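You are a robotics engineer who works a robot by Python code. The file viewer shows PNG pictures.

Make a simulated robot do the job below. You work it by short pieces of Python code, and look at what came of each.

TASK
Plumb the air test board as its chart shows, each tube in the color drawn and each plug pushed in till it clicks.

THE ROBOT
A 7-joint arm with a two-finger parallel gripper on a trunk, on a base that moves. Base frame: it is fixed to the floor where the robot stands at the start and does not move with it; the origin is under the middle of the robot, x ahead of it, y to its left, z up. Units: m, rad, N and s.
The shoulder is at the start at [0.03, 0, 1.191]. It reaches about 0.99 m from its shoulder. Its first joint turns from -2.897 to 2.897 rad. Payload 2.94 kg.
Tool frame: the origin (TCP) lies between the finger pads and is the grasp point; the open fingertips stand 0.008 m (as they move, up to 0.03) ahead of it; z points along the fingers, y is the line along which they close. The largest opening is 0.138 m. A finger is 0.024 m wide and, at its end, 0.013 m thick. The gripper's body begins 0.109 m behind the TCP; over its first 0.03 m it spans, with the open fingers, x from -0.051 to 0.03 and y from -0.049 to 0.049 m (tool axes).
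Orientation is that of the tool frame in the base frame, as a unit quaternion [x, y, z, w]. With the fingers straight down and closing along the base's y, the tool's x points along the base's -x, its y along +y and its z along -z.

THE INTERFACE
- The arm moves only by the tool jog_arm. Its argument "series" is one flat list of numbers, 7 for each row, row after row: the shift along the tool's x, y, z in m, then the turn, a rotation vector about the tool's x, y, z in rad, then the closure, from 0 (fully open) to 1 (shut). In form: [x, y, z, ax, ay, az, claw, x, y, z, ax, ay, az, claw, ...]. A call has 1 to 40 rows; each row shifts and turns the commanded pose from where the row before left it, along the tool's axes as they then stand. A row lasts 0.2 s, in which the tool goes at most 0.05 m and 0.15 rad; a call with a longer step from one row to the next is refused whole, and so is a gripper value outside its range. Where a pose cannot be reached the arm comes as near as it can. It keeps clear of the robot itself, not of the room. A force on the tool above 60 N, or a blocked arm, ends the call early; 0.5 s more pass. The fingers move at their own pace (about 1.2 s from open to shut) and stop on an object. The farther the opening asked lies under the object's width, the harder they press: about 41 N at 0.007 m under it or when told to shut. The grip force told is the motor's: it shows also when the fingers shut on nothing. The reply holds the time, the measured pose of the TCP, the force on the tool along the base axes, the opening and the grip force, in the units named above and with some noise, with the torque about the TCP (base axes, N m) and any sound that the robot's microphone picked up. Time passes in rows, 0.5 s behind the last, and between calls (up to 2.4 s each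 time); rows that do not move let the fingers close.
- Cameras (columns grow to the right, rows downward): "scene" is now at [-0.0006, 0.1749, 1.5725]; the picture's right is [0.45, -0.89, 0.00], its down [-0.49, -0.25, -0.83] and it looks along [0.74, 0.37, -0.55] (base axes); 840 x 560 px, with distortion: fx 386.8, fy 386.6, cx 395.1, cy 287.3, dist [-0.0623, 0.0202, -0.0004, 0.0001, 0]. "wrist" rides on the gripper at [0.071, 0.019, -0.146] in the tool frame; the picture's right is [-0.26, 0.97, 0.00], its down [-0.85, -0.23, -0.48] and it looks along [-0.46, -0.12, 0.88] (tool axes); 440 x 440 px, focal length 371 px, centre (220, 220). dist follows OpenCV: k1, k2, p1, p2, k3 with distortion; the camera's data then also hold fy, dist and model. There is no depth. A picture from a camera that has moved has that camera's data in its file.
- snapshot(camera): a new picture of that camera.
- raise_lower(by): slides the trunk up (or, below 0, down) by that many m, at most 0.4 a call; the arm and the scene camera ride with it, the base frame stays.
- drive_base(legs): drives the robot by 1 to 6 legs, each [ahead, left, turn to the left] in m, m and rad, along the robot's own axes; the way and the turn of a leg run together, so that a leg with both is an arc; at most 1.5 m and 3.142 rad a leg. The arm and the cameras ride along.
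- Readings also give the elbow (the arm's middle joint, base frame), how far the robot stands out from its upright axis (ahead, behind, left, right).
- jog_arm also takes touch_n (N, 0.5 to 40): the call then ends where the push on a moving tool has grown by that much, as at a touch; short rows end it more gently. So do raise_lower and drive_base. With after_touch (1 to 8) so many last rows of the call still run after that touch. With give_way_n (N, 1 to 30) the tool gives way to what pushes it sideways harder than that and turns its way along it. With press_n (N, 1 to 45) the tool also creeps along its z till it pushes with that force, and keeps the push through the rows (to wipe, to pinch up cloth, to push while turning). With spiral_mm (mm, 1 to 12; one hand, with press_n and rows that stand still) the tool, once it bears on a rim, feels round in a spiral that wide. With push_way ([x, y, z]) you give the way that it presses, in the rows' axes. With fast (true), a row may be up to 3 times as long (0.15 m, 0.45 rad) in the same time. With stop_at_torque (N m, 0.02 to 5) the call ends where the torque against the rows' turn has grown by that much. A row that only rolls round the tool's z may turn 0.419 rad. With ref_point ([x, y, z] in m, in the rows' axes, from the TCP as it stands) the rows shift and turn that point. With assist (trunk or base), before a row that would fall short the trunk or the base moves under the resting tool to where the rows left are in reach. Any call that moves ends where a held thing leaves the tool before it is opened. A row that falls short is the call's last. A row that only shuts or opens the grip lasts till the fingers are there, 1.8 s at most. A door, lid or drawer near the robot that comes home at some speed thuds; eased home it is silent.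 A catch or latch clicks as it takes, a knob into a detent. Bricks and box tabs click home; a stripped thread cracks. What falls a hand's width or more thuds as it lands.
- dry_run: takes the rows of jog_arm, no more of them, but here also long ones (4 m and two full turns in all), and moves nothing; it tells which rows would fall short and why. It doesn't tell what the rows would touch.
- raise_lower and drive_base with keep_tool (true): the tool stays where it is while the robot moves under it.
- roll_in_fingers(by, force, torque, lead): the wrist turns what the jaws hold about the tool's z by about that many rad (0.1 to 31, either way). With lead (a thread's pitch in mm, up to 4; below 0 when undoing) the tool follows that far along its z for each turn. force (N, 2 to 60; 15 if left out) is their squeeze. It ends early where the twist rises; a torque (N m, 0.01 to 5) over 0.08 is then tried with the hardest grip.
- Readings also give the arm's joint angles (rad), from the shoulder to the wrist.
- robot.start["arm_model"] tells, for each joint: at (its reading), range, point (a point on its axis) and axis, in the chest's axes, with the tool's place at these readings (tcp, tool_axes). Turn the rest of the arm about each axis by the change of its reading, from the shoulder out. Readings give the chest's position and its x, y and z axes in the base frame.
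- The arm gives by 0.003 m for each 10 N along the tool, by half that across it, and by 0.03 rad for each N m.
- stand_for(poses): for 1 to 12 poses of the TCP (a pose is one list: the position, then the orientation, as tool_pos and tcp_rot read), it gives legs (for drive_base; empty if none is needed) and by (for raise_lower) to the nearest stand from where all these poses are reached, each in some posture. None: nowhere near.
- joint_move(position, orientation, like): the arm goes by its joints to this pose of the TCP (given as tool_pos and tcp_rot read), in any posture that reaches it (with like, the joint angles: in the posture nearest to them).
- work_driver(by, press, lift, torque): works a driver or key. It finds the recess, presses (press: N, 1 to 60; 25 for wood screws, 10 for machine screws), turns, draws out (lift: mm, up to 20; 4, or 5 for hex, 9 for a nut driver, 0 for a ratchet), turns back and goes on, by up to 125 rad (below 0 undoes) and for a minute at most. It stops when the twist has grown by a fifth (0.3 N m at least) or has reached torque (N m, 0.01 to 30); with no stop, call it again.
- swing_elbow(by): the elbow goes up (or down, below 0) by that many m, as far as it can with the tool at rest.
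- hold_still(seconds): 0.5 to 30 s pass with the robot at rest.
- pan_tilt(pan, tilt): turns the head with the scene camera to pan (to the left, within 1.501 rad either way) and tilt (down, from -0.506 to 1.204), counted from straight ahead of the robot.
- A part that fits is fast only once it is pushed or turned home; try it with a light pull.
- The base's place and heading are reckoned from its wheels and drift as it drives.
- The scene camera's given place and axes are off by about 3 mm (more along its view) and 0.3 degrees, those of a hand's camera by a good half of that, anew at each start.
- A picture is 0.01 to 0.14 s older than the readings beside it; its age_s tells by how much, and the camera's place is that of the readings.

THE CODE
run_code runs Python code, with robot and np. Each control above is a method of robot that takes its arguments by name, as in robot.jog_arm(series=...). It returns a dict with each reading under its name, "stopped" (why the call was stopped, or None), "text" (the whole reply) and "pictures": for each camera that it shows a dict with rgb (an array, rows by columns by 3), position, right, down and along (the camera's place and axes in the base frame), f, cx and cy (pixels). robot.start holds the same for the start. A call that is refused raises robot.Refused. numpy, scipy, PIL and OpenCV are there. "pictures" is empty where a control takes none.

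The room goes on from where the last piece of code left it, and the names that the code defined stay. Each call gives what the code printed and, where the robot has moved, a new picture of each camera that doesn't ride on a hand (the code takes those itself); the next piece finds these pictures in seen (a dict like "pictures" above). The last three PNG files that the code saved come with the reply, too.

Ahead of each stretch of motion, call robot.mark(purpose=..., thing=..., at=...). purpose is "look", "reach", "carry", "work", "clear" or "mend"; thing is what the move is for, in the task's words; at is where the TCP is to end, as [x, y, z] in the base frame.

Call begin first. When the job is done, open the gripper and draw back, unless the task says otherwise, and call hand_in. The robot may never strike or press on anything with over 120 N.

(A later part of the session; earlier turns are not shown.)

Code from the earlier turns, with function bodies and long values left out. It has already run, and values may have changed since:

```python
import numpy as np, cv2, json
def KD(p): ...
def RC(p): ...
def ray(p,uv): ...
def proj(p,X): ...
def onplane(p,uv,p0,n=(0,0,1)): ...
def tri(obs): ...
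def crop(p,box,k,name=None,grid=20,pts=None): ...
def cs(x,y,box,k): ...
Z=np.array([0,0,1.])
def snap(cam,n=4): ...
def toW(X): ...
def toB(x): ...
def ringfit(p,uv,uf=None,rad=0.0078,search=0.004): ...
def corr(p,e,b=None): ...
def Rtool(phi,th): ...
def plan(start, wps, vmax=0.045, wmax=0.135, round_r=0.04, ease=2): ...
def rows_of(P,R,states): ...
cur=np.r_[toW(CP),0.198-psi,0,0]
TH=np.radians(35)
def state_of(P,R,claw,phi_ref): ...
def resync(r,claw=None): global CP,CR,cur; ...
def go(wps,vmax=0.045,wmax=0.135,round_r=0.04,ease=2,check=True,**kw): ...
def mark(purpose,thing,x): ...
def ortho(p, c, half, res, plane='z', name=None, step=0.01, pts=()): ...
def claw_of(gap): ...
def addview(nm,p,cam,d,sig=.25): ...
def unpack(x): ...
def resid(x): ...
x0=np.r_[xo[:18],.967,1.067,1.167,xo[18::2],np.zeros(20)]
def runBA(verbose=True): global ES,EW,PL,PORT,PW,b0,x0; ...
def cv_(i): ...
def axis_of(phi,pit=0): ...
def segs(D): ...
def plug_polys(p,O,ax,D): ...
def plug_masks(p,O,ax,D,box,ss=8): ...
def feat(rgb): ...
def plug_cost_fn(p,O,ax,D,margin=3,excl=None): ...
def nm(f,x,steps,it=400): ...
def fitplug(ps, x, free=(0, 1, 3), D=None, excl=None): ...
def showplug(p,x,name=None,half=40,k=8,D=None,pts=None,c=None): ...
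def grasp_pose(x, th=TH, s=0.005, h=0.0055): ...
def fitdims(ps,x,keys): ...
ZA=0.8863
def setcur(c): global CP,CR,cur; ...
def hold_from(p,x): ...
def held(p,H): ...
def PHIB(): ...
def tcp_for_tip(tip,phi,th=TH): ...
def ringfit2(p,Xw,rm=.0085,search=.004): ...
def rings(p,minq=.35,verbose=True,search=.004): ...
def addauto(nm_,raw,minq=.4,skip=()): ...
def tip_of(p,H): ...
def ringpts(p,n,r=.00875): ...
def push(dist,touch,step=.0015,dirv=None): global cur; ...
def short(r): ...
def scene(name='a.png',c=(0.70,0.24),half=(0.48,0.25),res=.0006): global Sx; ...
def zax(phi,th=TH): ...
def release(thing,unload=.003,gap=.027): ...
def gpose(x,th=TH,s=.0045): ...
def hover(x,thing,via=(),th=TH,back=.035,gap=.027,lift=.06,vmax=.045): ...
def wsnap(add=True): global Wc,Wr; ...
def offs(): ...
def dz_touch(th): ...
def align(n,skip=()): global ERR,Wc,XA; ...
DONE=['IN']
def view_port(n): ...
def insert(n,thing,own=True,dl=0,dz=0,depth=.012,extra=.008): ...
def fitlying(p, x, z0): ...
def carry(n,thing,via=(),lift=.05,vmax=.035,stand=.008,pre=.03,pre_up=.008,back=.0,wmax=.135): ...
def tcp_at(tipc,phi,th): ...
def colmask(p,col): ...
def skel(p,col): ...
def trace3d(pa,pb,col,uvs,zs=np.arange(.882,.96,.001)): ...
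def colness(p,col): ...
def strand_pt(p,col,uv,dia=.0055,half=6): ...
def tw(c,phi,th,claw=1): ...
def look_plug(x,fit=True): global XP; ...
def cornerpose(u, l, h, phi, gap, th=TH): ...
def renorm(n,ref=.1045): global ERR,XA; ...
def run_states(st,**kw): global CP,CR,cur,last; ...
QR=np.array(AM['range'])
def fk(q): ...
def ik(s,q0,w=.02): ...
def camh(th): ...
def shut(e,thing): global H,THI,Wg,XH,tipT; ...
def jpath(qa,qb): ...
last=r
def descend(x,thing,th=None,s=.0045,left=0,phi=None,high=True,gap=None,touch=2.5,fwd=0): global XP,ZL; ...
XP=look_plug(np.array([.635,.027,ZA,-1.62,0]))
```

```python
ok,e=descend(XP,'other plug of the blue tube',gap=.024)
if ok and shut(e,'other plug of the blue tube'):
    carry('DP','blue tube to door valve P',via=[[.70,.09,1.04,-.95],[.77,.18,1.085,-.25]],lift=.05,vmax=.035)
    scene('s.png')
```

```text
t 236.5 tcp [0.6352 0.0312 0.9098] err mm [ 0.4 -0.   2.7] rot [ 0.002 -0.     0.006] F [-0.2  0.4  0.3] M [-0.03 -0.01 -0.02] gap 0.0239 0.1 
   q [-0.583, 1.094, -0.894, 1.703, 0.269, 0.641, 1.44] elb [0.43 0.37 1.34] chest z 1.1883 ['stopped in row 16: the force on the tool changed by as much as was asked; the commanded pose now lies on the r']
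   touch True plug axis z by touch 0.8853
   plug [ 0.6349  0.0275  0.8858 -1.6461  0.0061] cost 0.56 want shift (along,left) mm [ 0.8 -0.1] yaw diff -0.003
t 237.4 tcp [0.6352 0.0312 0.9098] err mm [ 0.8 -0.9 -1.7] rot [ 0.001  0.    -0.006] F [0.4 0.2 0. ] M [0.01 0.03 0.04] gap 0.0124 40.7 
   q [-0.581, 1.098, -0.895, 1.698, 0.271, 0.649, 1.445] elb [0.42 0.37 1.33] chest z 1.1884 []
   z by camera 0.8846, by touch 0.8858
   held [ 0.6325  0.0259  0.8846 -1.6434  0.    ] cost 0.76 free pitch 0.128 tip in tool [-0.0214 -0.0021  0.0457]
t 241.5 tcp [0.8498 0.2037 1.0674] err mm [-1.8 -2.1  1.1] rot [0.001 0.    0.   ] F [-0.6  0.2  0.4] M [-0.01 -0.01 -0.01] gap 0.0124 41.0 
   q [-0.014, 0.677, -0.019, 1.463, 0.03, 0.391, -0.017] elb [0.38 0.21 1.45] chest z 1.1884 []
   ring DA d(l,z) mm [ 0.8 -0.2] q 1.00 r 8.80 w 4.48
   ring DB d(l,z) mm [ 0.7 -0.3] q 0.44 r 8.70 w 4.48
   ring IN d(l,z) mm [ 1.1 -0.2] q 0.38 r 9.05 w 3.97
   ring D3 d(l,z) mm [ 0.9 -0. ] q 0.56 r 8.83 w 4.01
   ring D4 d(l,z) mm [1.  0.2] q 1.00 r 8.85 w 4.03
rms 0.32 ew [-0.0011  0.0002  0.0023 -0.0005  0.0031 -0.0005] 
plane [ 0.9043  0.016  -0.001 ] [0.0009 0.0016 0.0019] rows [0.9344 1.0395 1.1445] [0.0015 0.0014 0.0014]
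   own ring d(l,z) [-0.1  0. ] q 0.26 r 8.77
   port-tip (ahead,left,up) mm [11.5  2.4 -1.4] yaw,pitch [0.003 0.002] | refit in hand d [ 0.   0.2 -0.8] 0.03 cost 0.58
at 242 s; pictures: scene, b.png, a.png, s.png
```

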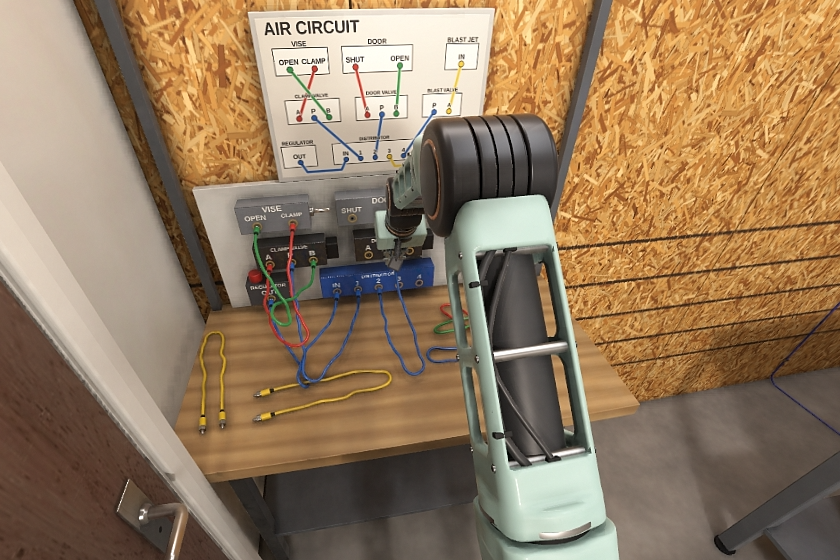

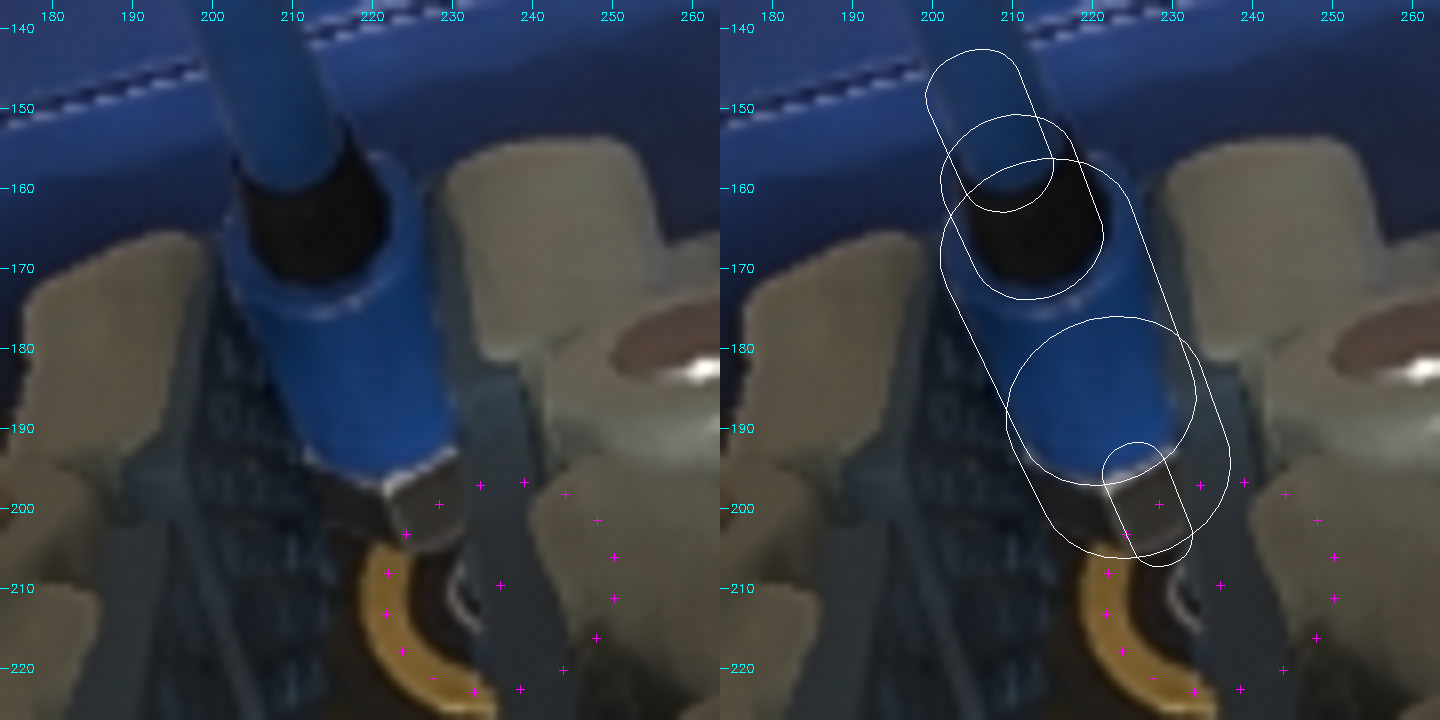

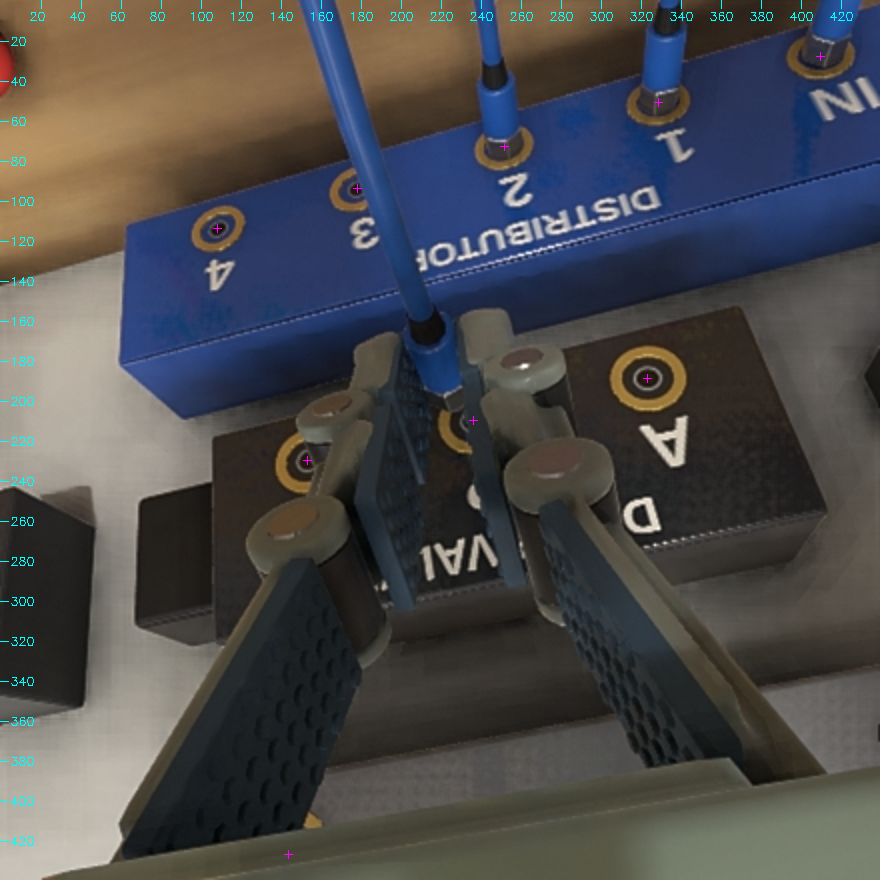

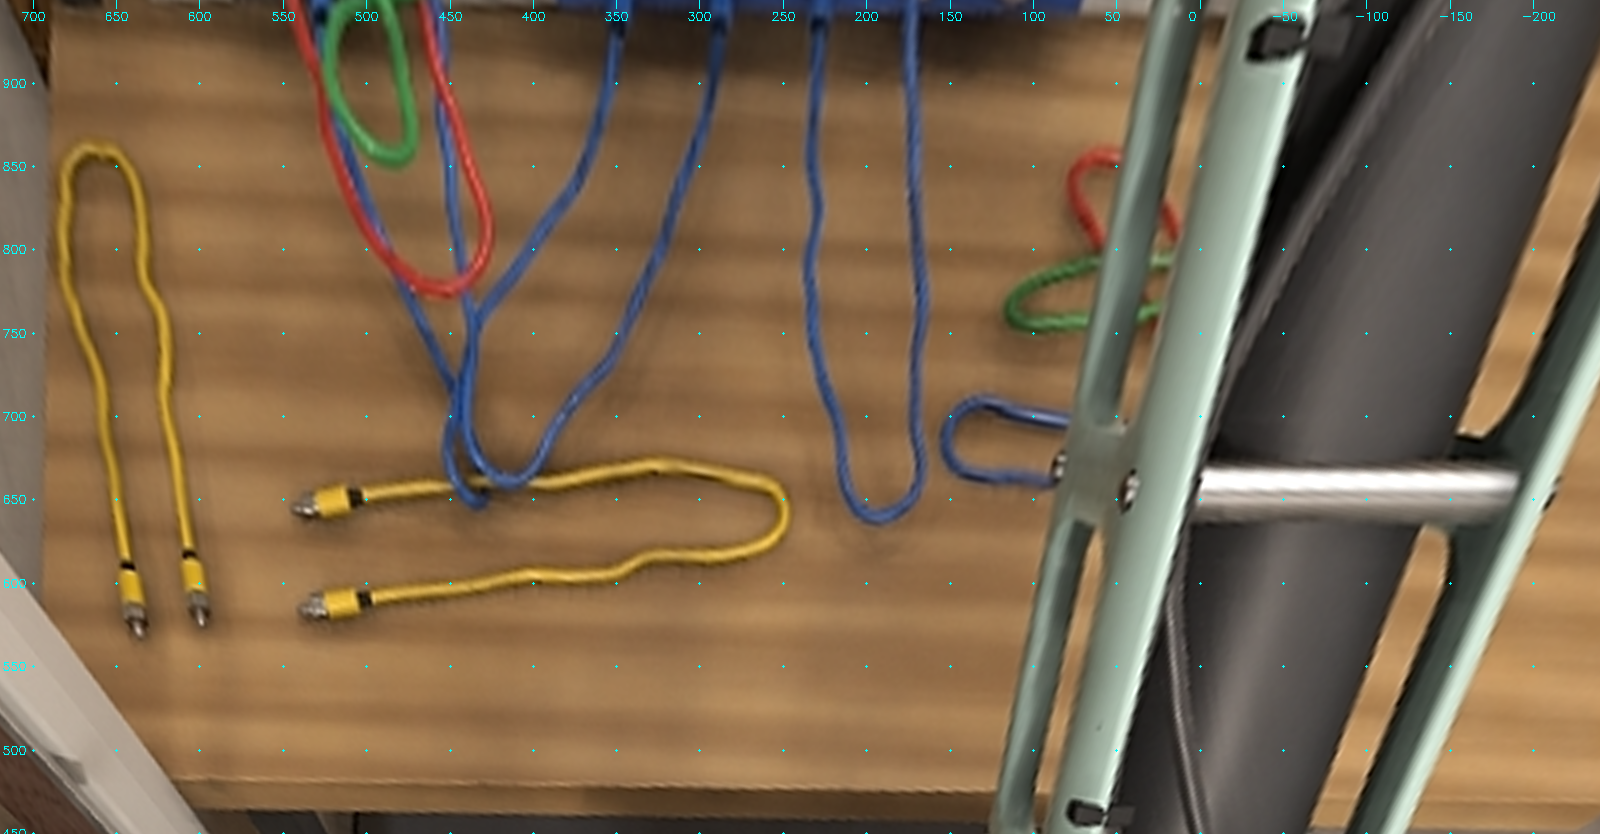

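```python
ok=insert('DP','blue plug at door valve P');print(ok,DONE)
scene('s.png')
```

```text
correcting (left,up) mm [ 2.4 -2.1]
t 243.7 tcp [0.8684 0.2056 1.0629] err mm [-0.8 -2.3 -1.3] rot [ 0.001  0.003 -0.005] F [-1.9 -1.5  0. ] M [-0.01  0.08 -0.05] gap 0.0124 40.3 
   q [-0.024, 0.728, -0.028, 1.379, 0.026, 0.428, -0.007] elb [0.39 0.22 1.44] chest z 1.1884 []
   depth mm 7.1
t 245.6 tcp [0.8777 0.2056 1.0643] err mm [-5.4 -2.   0.1] rot [-0.     0.011 -0.005] F [-11.4  -2.1   0.5] M [-0.04  0.23 -0.04] gap 0.0124 40.7 
   q [-0.024, 0.761, -0.03, 1.314, 0.026, 0.469, -0.005] elb [0.4  0.22 1.43] chest z 1.1904 ['heard: snap']
   depth mm 16.4
t 246.5 tcp [0.8774 0.2057 1.0638] err mm [ 1.5 -2.1 -0.4] rot [ 0.    -0.002 -0.004] F [ 2.9 -3.2 -1.6] M [-0.05 -0.04 -0.04] gap 0.0124 40.7 
   q [-0.026, 0.747, -0.03, 1.346, 0.026, 0.436, -0.003] elb [0.4  0.21 1.43] chest z 1.1892 ['mean force: [2.66, -1.73, -1.25]']
   pull 2.3 N, came back 0.3 mm
False ['IN', 'RO', 'CP', 'D1', 'CA', 'VC', 'CB', 'VO', 'D2']
at 247 s; pictures: scene, b.png, s.png
```

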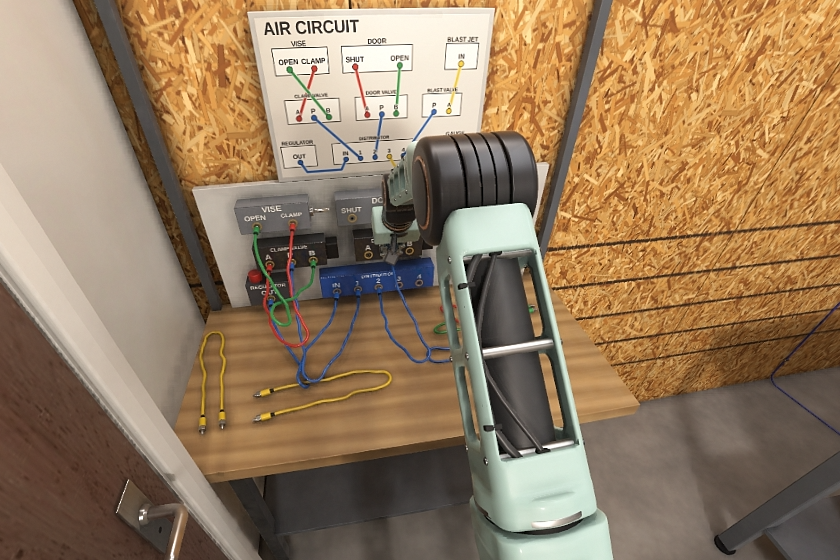

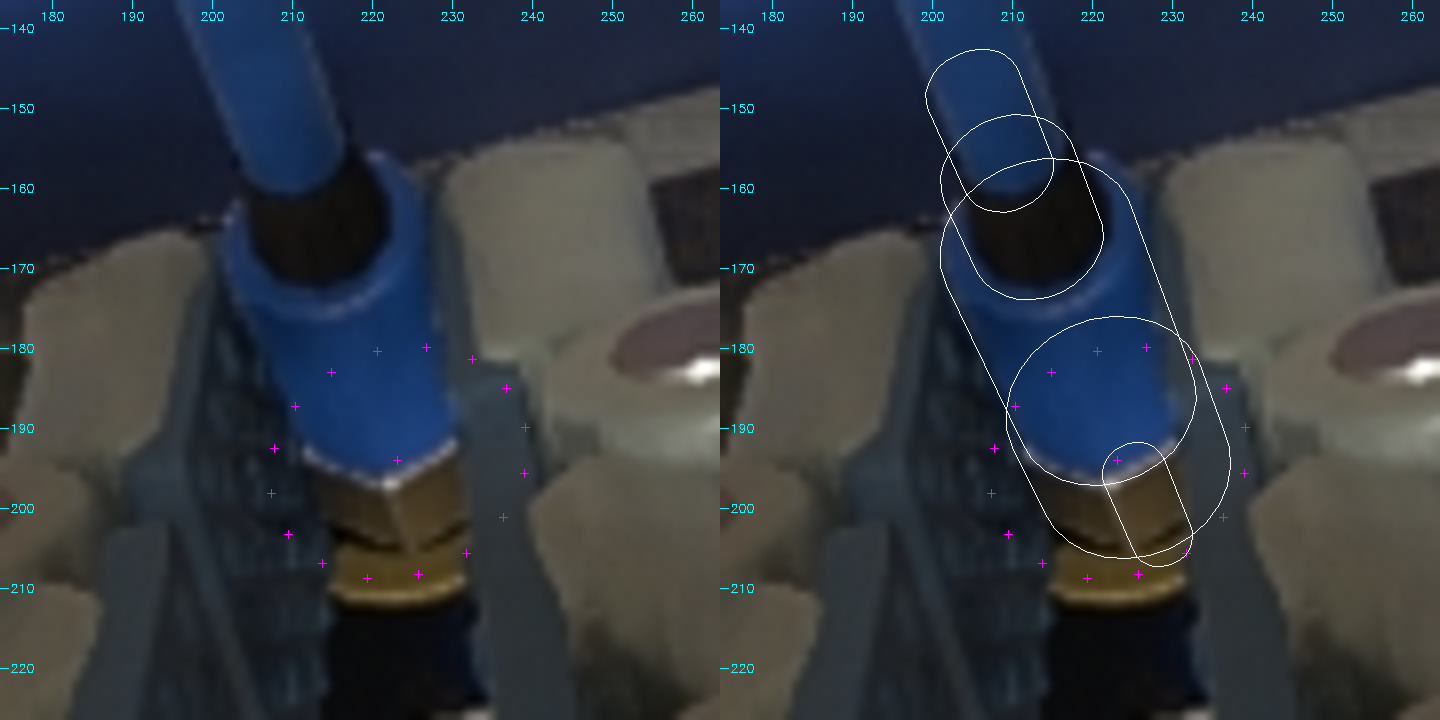

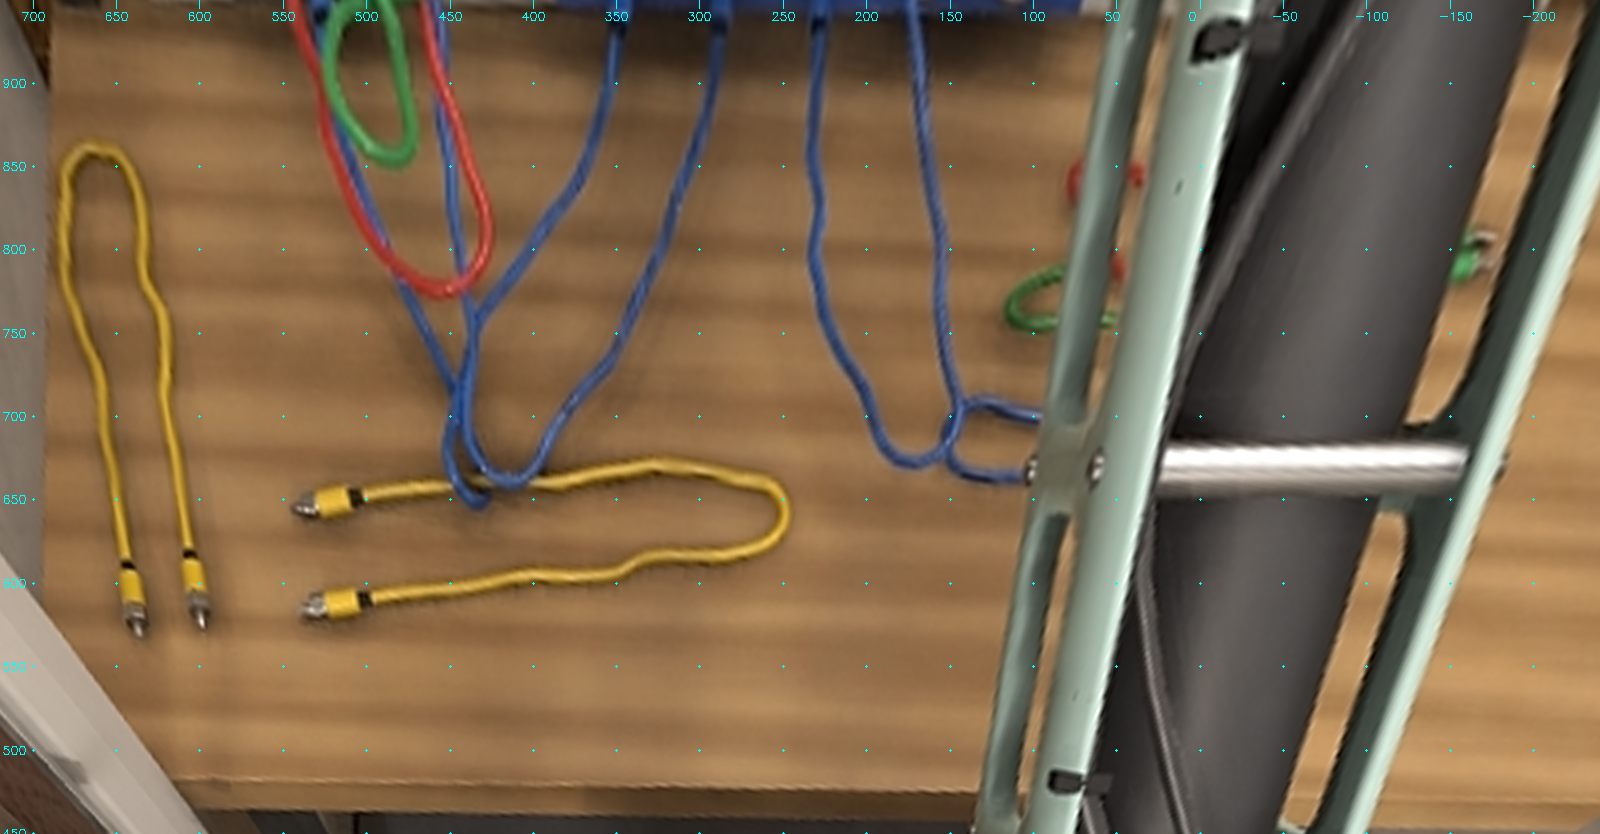

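```python
nb=axis_of(PHIB());P0=toW(np.array(last['tool_pos']))
a=cur.copy();a[:3]-=nb*.0015;mark('work','light pull on blue plug at door valve P',a)
r=run_states(np.array([a,a,a]));F=toW(r.get('mean force',r['ft_force']))@nb;print('pull',F,'moved',(toW(np.array(r['tool_pos']))-P0)@nb)
if F>3: DONE.append('DP')
print(QR.T, last['trunk travel left (down, up)'])
q0=np.array(last['joint angles'])
def simpath(start,wps,q,verbose=False,**kw):
    st=plan(start,wps,**kw);qs=[];worst=0
    for s in st:
        q,err=ik(s,q);qs.append(q);worst=max(worst,err)
    qs=np.array(qs);print(' rows',len(st),'worst err %.3f'%worst,'qmin',qs.min(0).round(2),'qmax',qs.max(0).round(2))
    return q
for th in (35,30,25,45):
  for x in ([.627,-.05,ZA,-2.8,0],):
    G=gpose(np.array(x),np.radians(th));s=np.r_[G,x[3],np.radians(th),0]
    q=simpath(cur,[np.r_[.72,.1,1.1,-1.2,TH,0],np.r_[G+Z*.06,x[3],np.radians(th),0],s],q0)
    print(th,q.round(2),'\n',fk(q)[2][3:].round(3))
```

```text
t 247.2 tcp [0.8764 0.2053 1.0633] err mm [ 2.  -2.5 -0.9] rot [ 0.001 -0.005 -0.002] F [ 4.5 -1.3 -1.8] M [-0.06 -0.06 -0.03] gap 0.0124 41.0 
   q [-0.024, 0.745, -0.028, 1.351, 0.026, 0.429, -0.007] elb [0.4  0.21 1.43] chest z 1.1892 ['mean force: [5.08, -0.25, -1.57]']
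pull 4.934072141013586 moved -0.0009996086367077797
[[-2.8623 -1.4661 -2.5656  0.0349 -2.8623 -2.0071 -3.002 ]
 [ 2.8623  2.0595  2.5656  2.5656  2.8623  2.0071  3.002 ]] [-0.41, 0.044]
 rows 24 worst err 0.000 qmin [-0.65  0.67 -0.94  0.76 -0.04  0.42  0.05] qmax [ 0.01  1.41 -0.07  1.58  0.45  1.66  2.24]
35 [ 0.01  1.41 -0.89  0.76  0.45  1.62  2.24] 
 [[ 0.486  0.179  1.226]
 [ 0.594  0.135  1.209]
 [ 0.777  0.003  1.133]
 [ 0.739 -0.01   1.076]]
 rows 24 worst err 0.000 qmin [-0.65  0.67 -0.92  0.93 -0.04  0.42  0.05] qmax [-0.03  1.34 -0.07  1.58  0.48  1.54  2.19]
30 [-0.03  1.34 -0.88  0.93  0.48  1.49  2.19] 
 [[ 0.484  0.192  1.253]
 [ 0.587  0.14   1.232]
 [ 0.755 -0.004  1.147]
 [ 0.722 -0.016  1.086]]
 rows 24 worst err 0.000 qmin [-0.65  0.67 -0.91  1.07 -0.04  0.42  0.05] qmax [-0.05  1.27 -0.07  1.58  0.52  1.44  2.14]
25 [-0.05  1.27 -0.87  1.07  0.52  1.38  2.14] 
 [[ 0.479  0.2    1.277]
 [ 0.577  0.141  1.252]
 [ 0.733 -0.012  1.158]
 [ 0.705 -0.022  1.095]]
 rows 24 worst err 0.152 qmin [-0.66  0.67 -0.96  0.19 -0.04  0.42  0.05] qmax [ 0.21  1.61 -0.07  1.58  0.32  2.01  2.41]
45 [ 0.21  1.61 -0.58  0.19  0.09  1.97  2.41] 
 [[0.473 0.115 1.147]
 [0.589 0.096 1.152]
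 [0.809 0.02  1.103]
 [0.763 0.003 1.054]]
at 247 s; pictures: scene
```

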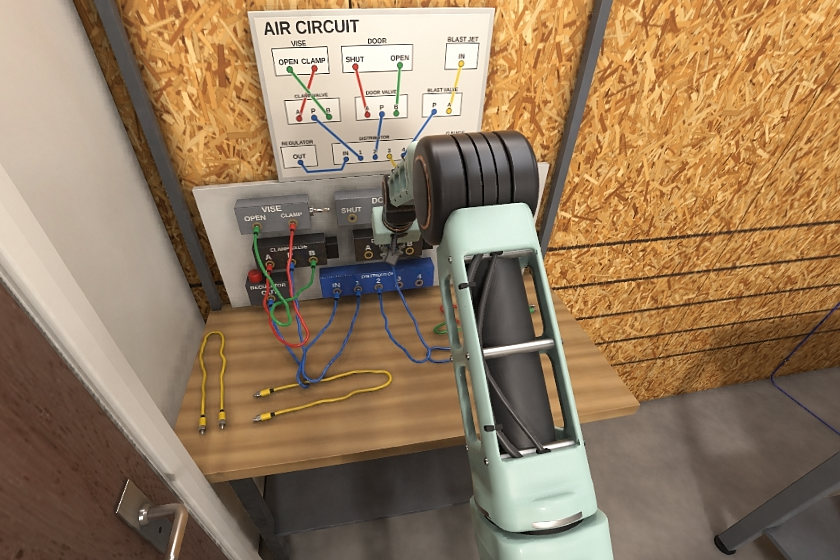

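```python
release('blue plug at door valve P',unload=.0035,gap=.024)
thp=np.radians(3);off=offs()*0
def pinchpose(u,l,h,phi,th,gap):   # middle of the pads' end over (u,l), h above the bench
    G=grasp_pose(np.array([u,l,ZA,phi,0]),th,s=-.012*np.cos(th),h=.0071)+Z*h
    return np.r_[G,phi,th,claw_of(gap)]
Hh=pinchpose(.757,.075,.035,-1.57,thp,.018);print(Hh)
a=cur.copy();a[:3]-=zax(a[3],a[4])*.05
mark('reach','green tube, to draw it out of the pile',Hh[:3]-Z*.035)
go([a,np.r_[.785,.10,1.08,-.6,.3,Hh[5]],np.r_[Hh[:3]+Z*.05,Hh[3:]],Hh])
wsnap();crop(Wc,(0,0,440,440),2,'a.png');ortho(Wc,[.765,.05,.884],(.09,.06),.00012,name='c.png');scene('s.png')
```

```text
t 248.1 tcp [0.8774 0.2068 1.0625] err mm [-0.6 -0.9 -1.7] rot [-0.001  0.003 -0.005] F [0.1 0.4 0. ] M [ 0.03 -0.02  0.01] gap 0.024 0.1 
   q [-0.024, 0.752, -0.028, 1.335, 0.028, 0.447, -0.005] elb [0.4  0.21 1.43] chest z 1.1896 []
[ 0.757   0.0766  0.9448 -1.57    0.0524  0.8696]
t 251.8 tcp [0.7571 0.0756 0.9439] err mm [ 0.1 -1.  -0.9] rot [ 0.005 -0.002 -0.   ] F [ 0.1 -0.6  0.1] M [ 0.01 -0.03  0.01] gap 0.0179 0.1 
   q [-0.014, 1.019, -0.384, 1.107, 0.319, 1.059, 1.206] elb [0.45 0.2  1.35] chest z 1.1896 []
at 252 s; pictures: scene, a.png, c.png, s.png
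```

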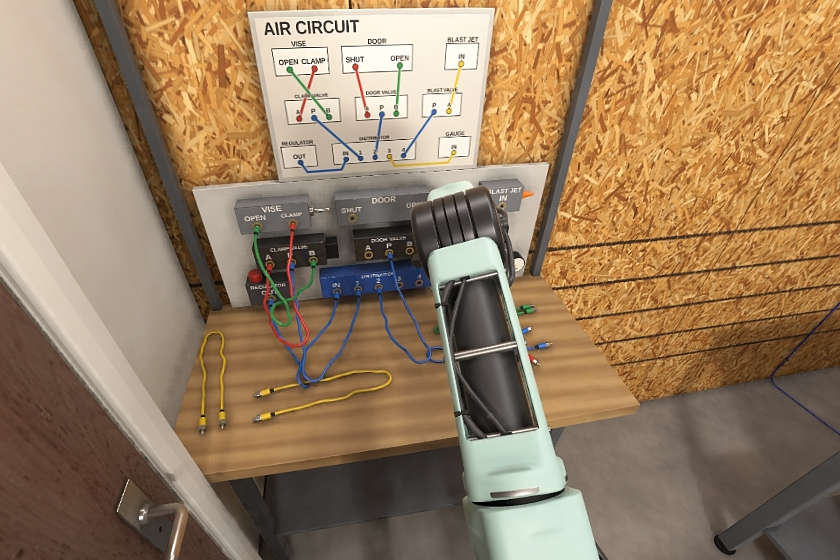

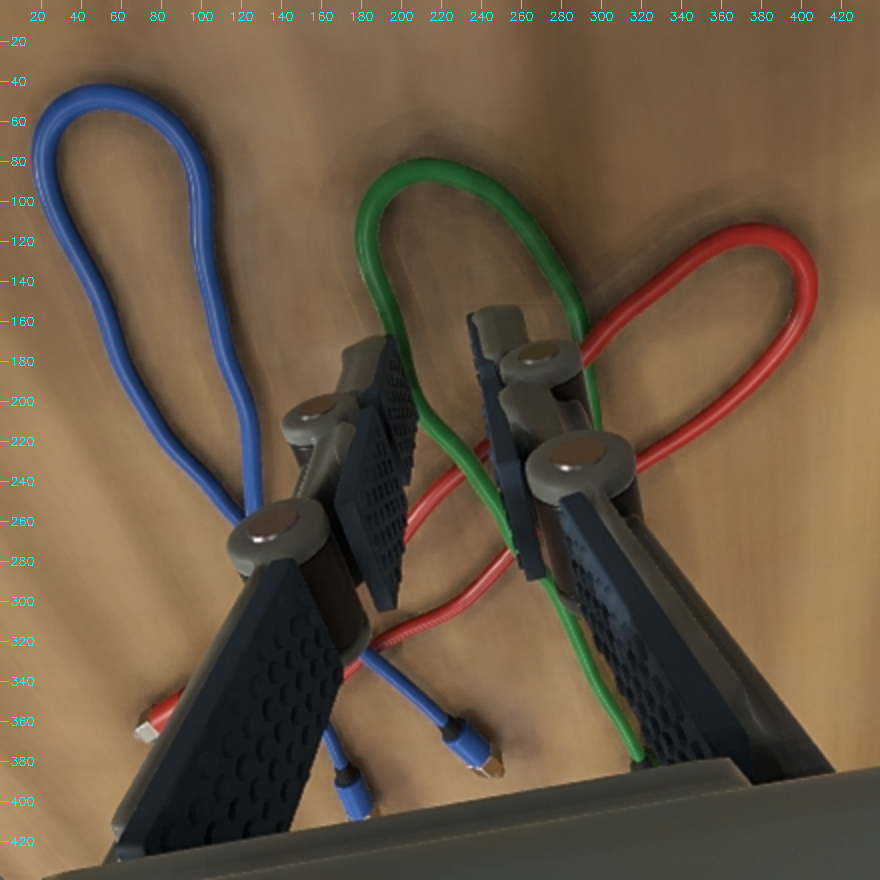

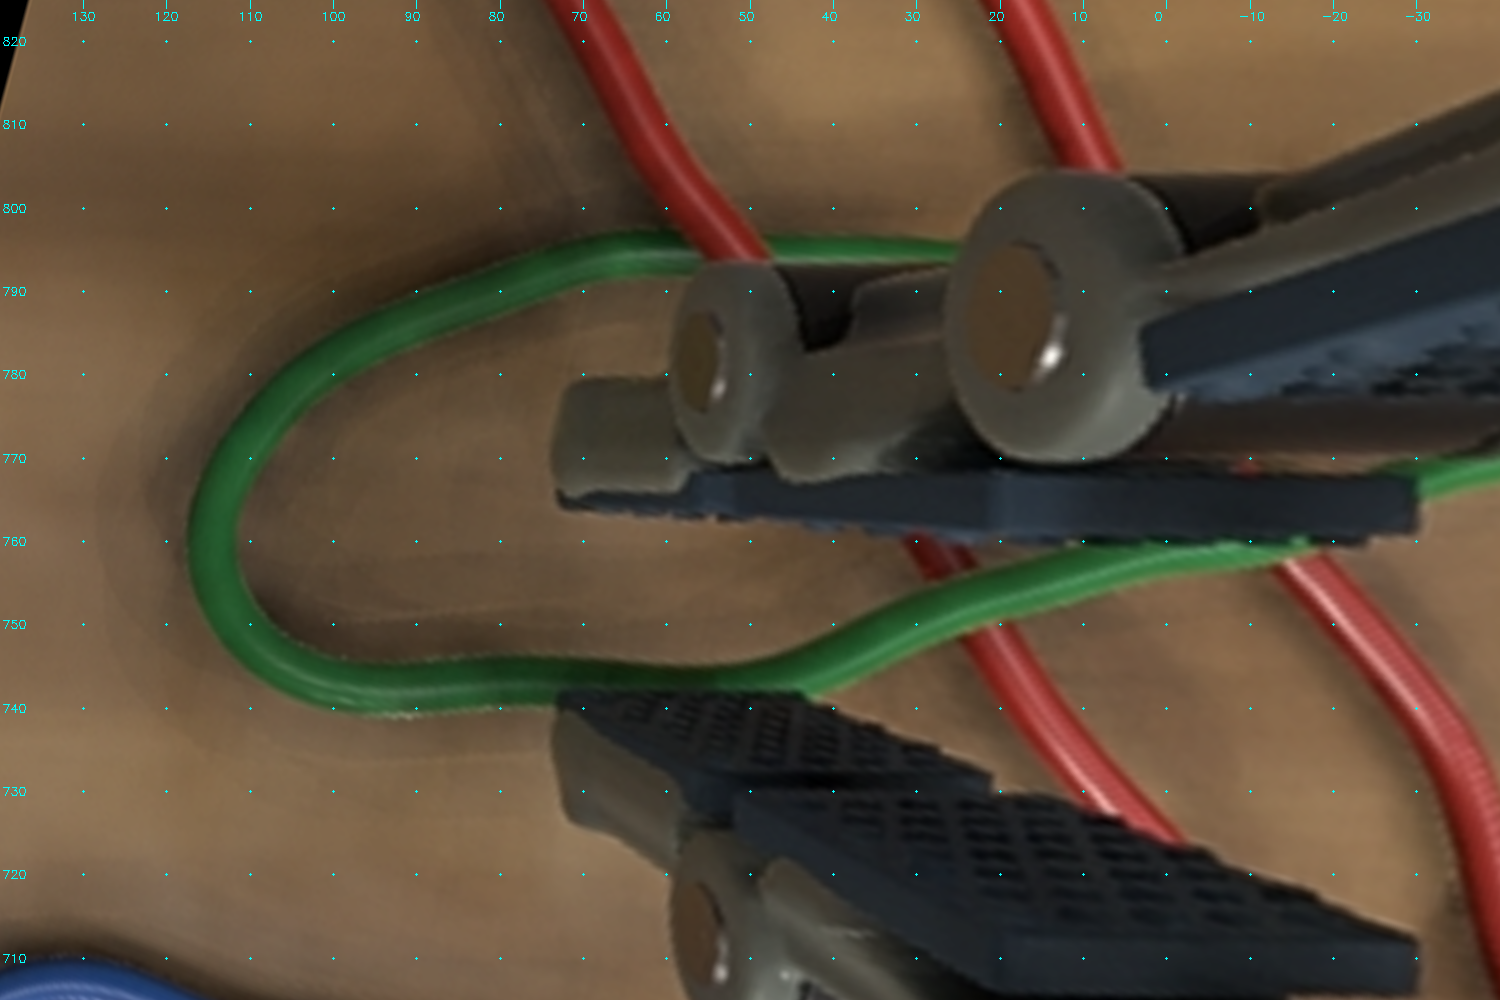

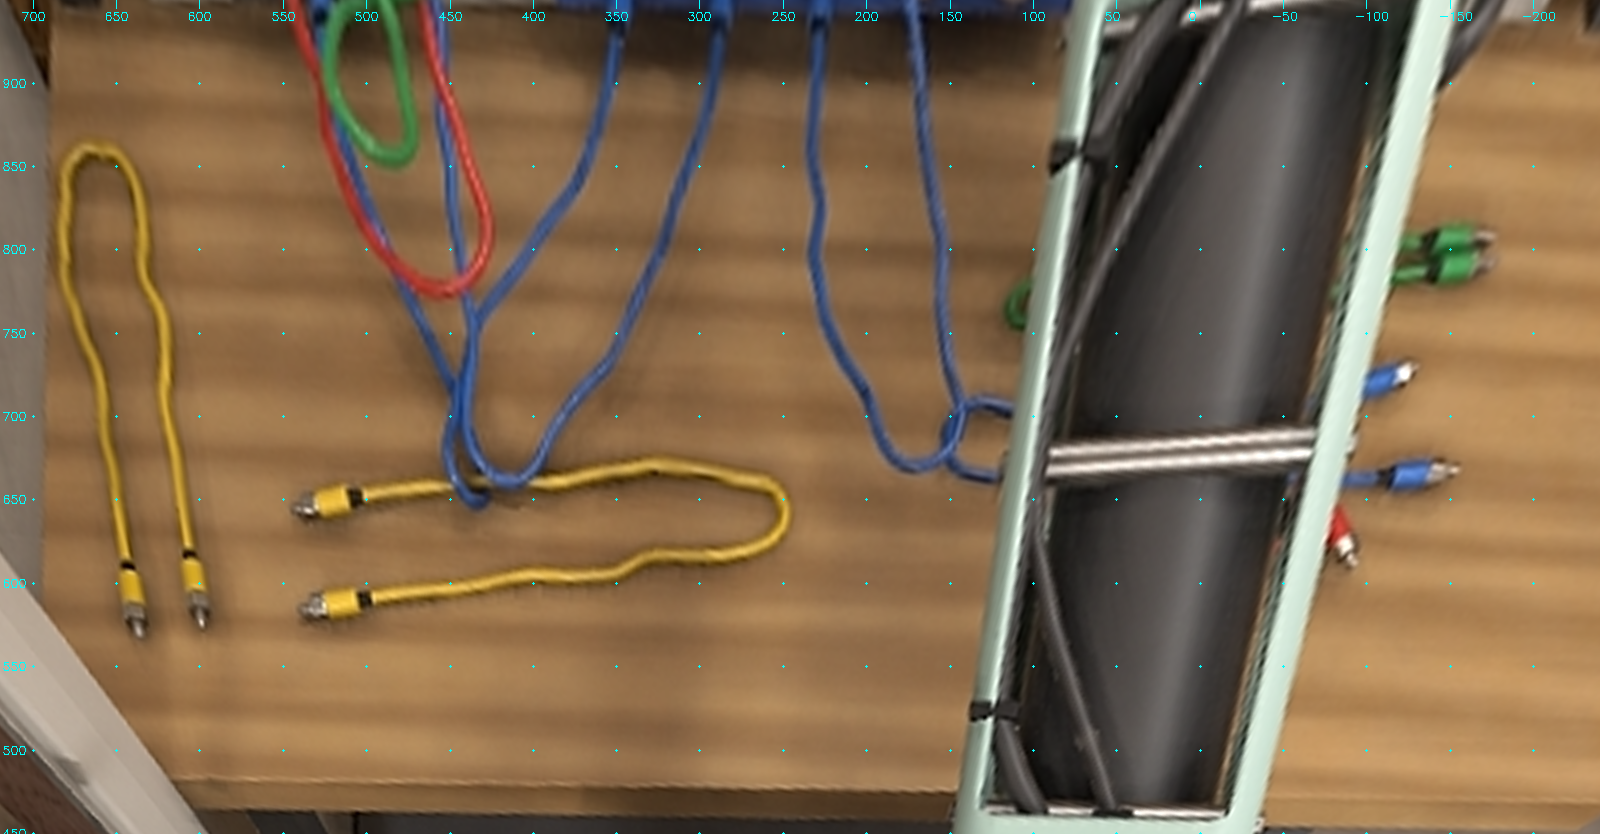

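```python
Pn=pinchpose(.745,.082,.004,-1.57,thp,.018)
mark('reach','green tube, to draw it out of the pile',Pn)
go([np.r_[Pn[:3]+Z*.016,Pn[3:]],Pn],vmax=.012,ease=1,round_r=.008)
b=cur.copy();b[5]=1
r=run_states(np.array([b]))
if .002<r['finger_gap']<.008:
    mark('carry','green tube, out of the pile',[.54,.235,.91])
    go([np.r_[.745,.10,1.0,-1.57,thp,1],np.r_[.735,.115,1.23,-1.57,thp,1]],vmax=.03)
wsnap();crop(Wc,(0,0,440,440),2,'a.png');scene('s.png')
```

```text
t 252.9 tcp [0.7443 0.0819 0.9127] err mm [-0.7 -1.6 -1.1] rot [ 0.004 -0.001 -0.   ] F [ 0.2 -0.1  0. ] M [-0.    0.03 -0.05] gap 0.0179 0.0 
   q [-0.03, 1.025, -0.375, 1.194, 0.328, 0.97, 1.196] elb [0.46 0.21 1.35] chest z 1.1896 []
t 253.7 tcp [0.7443 0.0818 0.9127] err mm [-0.7 -1.7 -1.1] rot [ 0.002 -0.002 -0.   ] F [0.6 0.6 0.1] M [-0.01 -0.01  0.  ] gap 0.0044 40.5 
   q [-0.03, 1.025, -0.374, 1.194, 0.328, 0.969, 1.196] elb [0.46 0.21 1.35] chest z 1.1896 ['mean force: [-0.42, -0.3, 0.01]']
t 256.9 tcp [0.7336 0.1148 1.2296] err mm [-1.4 -0.2 -0.4] rot [0.003 0.004 0.004] F [-0.5 -0.8 -0.4] M [0.04 0.02 0.01] gap 0.0044 40.9 
   q [-0.04, 0.761, -0.429, 0.738, 0.244, 1.676, 1.304] elb [0.4  0.2  1.43] chest z 1.1896 []
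at 259 s; pictures: scene, a.png, s.png
```

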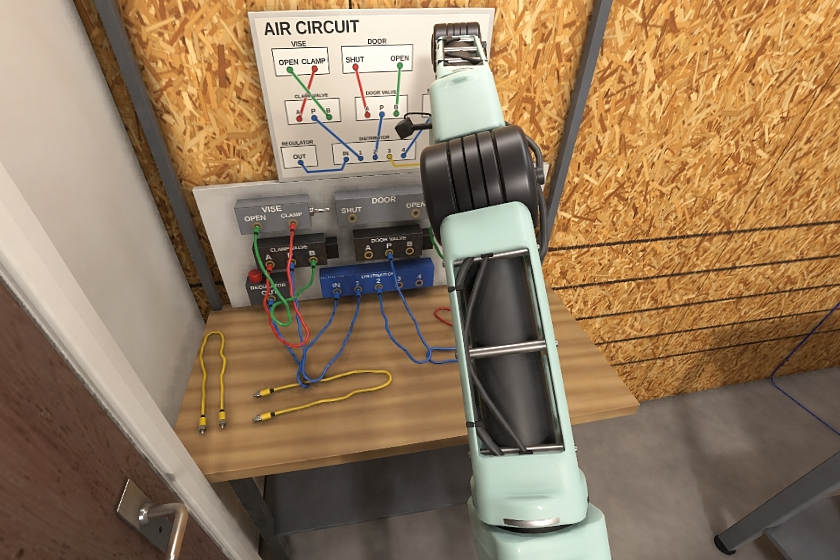

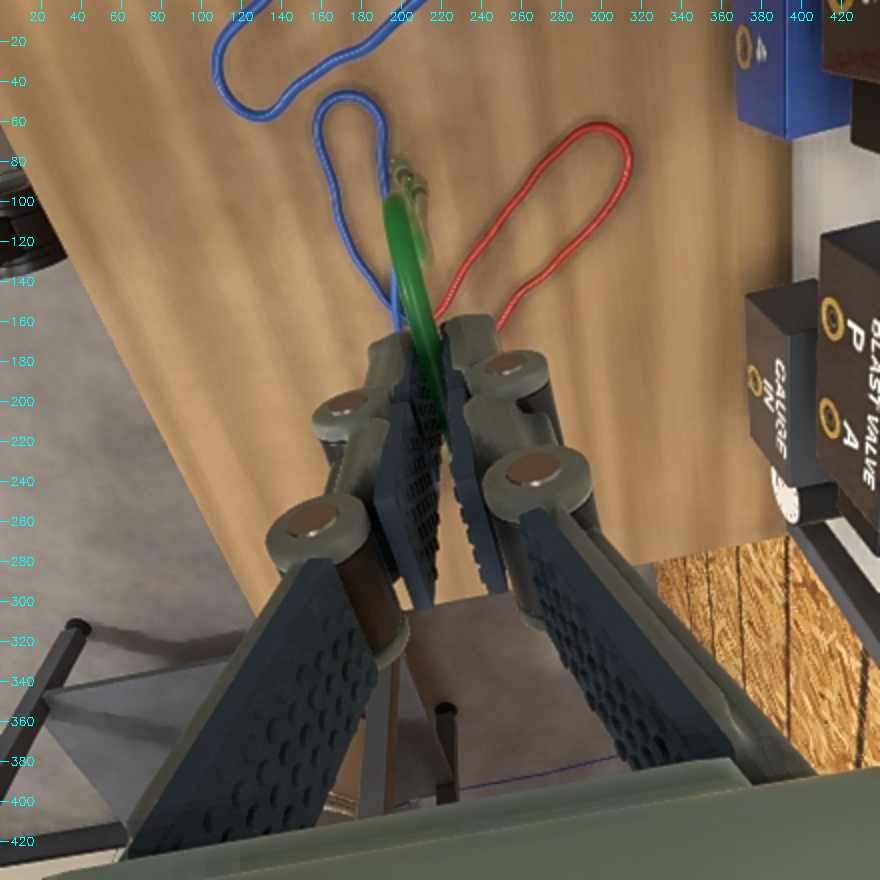

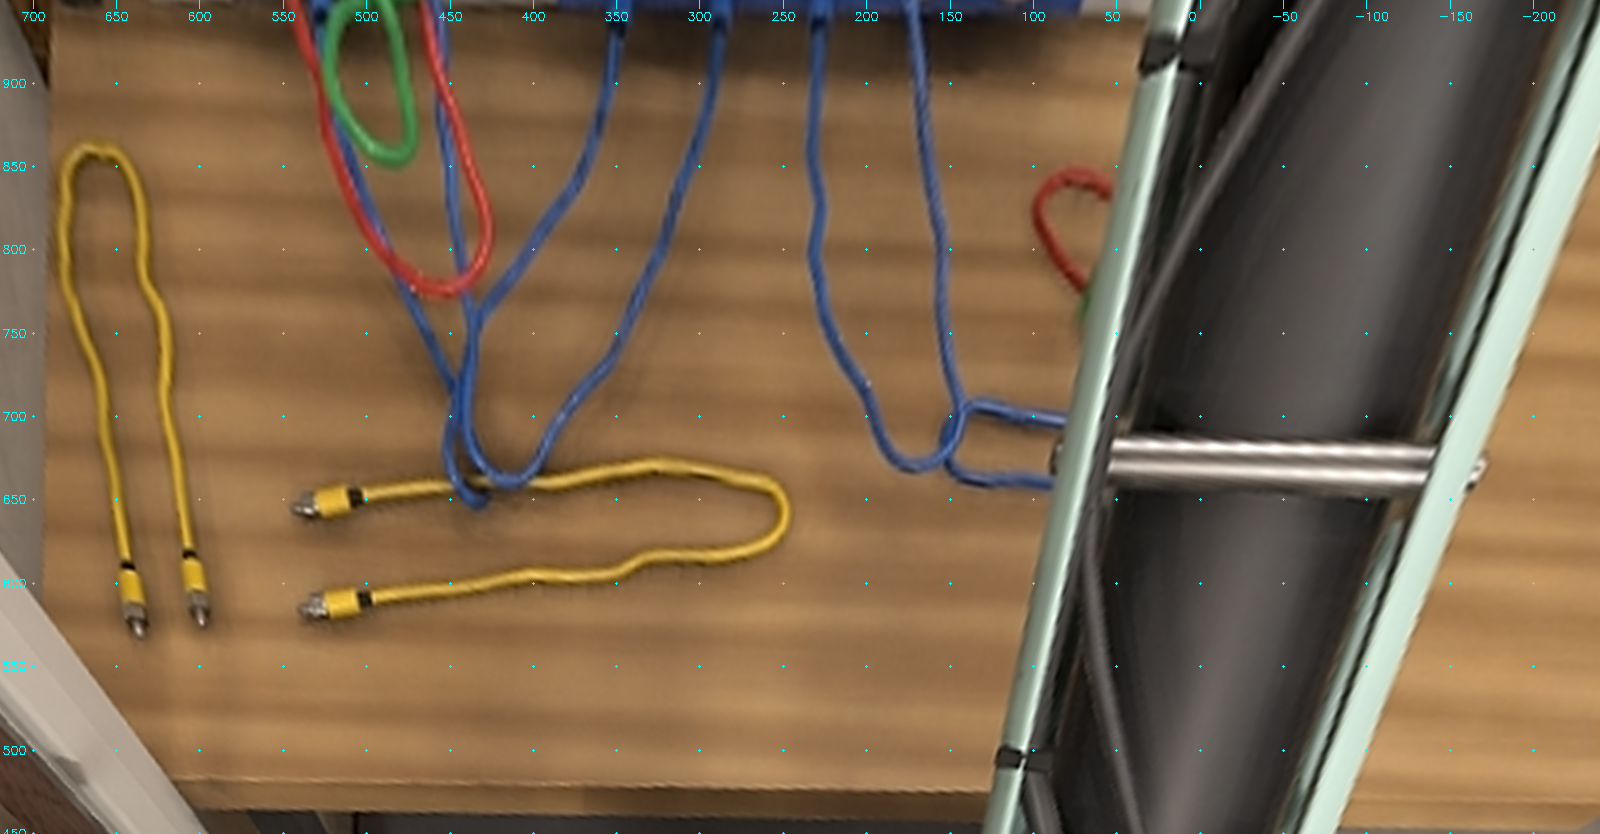

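```python
p=corr(robot.snapshot(camera='wrist')['pictures']['wrist'],EW)
crop(p,(140,40,300,260),5,'a.png',grid=20)
ps=corr(robot.snapshot(camera='scene')['pictures']['scene'],ES+x0[61+6*5:67+6*5]);crop(ps,(380,180,520,380),5,'b.png',grid=20)
print(toW(p['position']),toW(ps['position']))
for z in (.9,.95,1.0): 
    d=toW((np.array([(205-220)/371,(90-220)/371,1])@RC(p)));c=toW(p['position']);print(z,c+d*(z-c[2])/d[2])
```

```text
[0.751  0.1911 1.3698] [0.0996 0.335  1.5686]
0.9 [0.713  0.0998 0.9   ]
0.95 [0.717  0.1095 0.95  ]
1.0 [0.7211 0.1192 1.    ]
at 259 s; pictures: a.png, b.png
```

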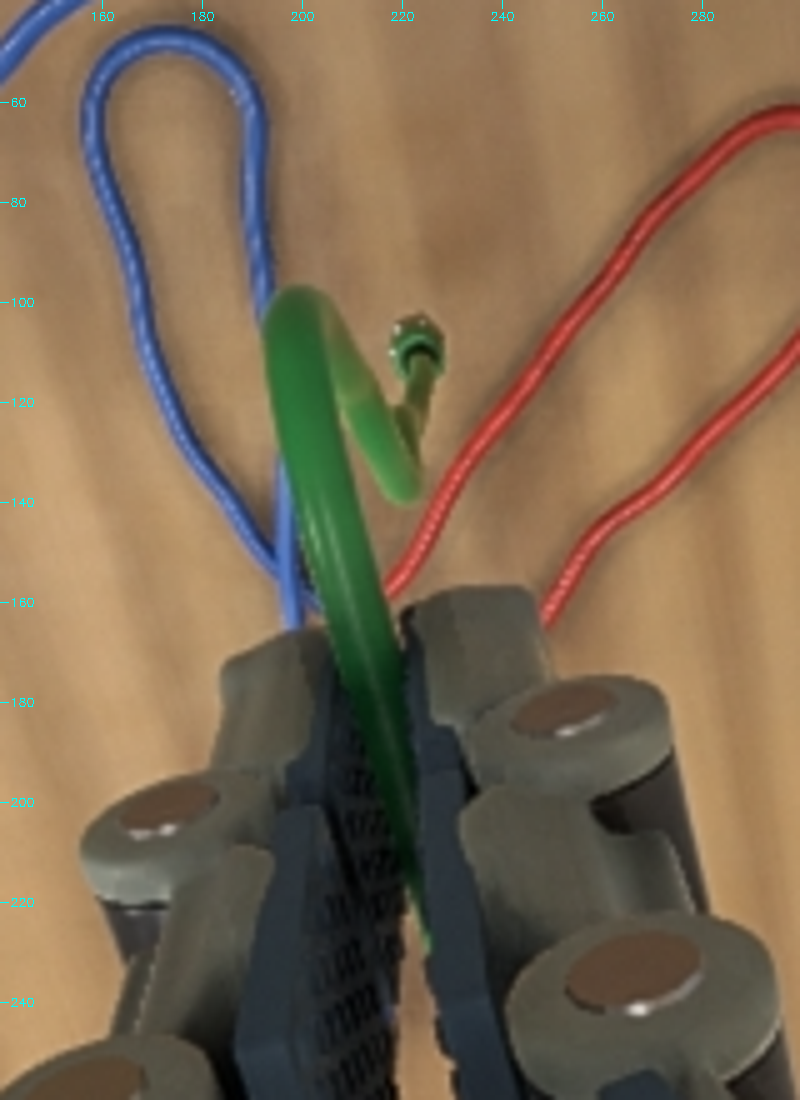

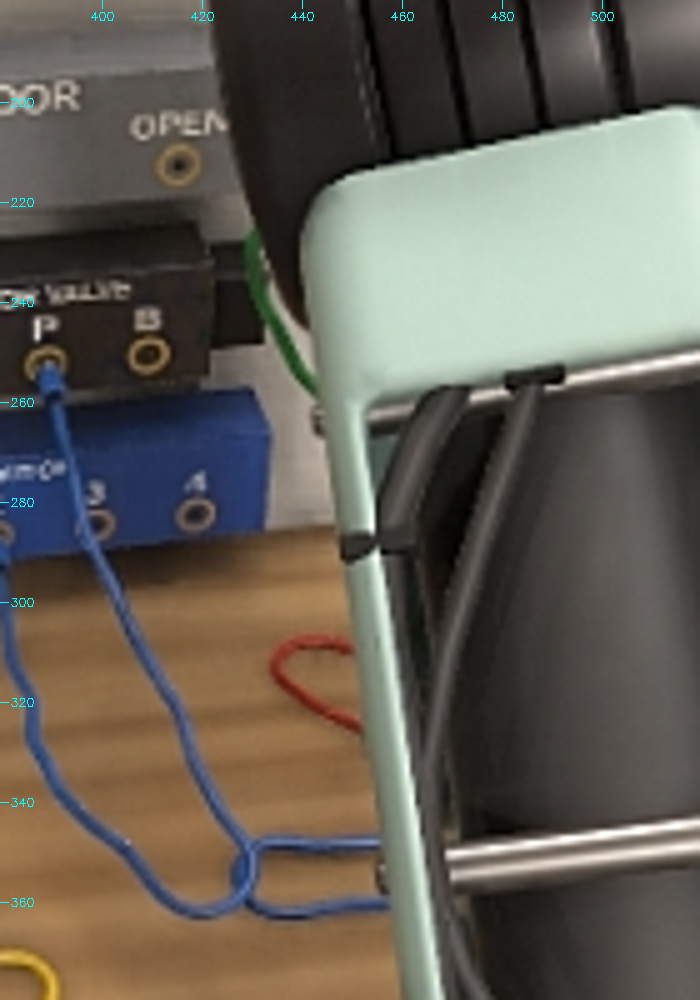

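```python
go([np.r_[.60,.06,1.23,-1.57,thp,1],np.r_[.568,-.015,1.205,-1.57,thp,1]],vmax=.02,ease=4,round_r=.06)
p=corr(robot.snapshot(camera='wrist')['pictures']['wrist'],EW)
crop(p,(0,0,440,440),2,'a.png',grid=20);scene('s.png')
```

```text
t 262.8 tcp [ 0.5664 -0.0158  1.2045] err mm [-1.6 -0.8 -0.5] rot [-0.001  0.003  0.001] F [-0.8 -0.5 -1.1] M [0.03 0.   0.02] gap 0.0044 40.6 
   q [0.035, 0.337, -0.529, 1.503, 0.124, 1.321, 0.988] elb [0.27 0.19 1.52] chest z 1.1896 []
at 265 s; pictures: scene, a.png, s.png
```

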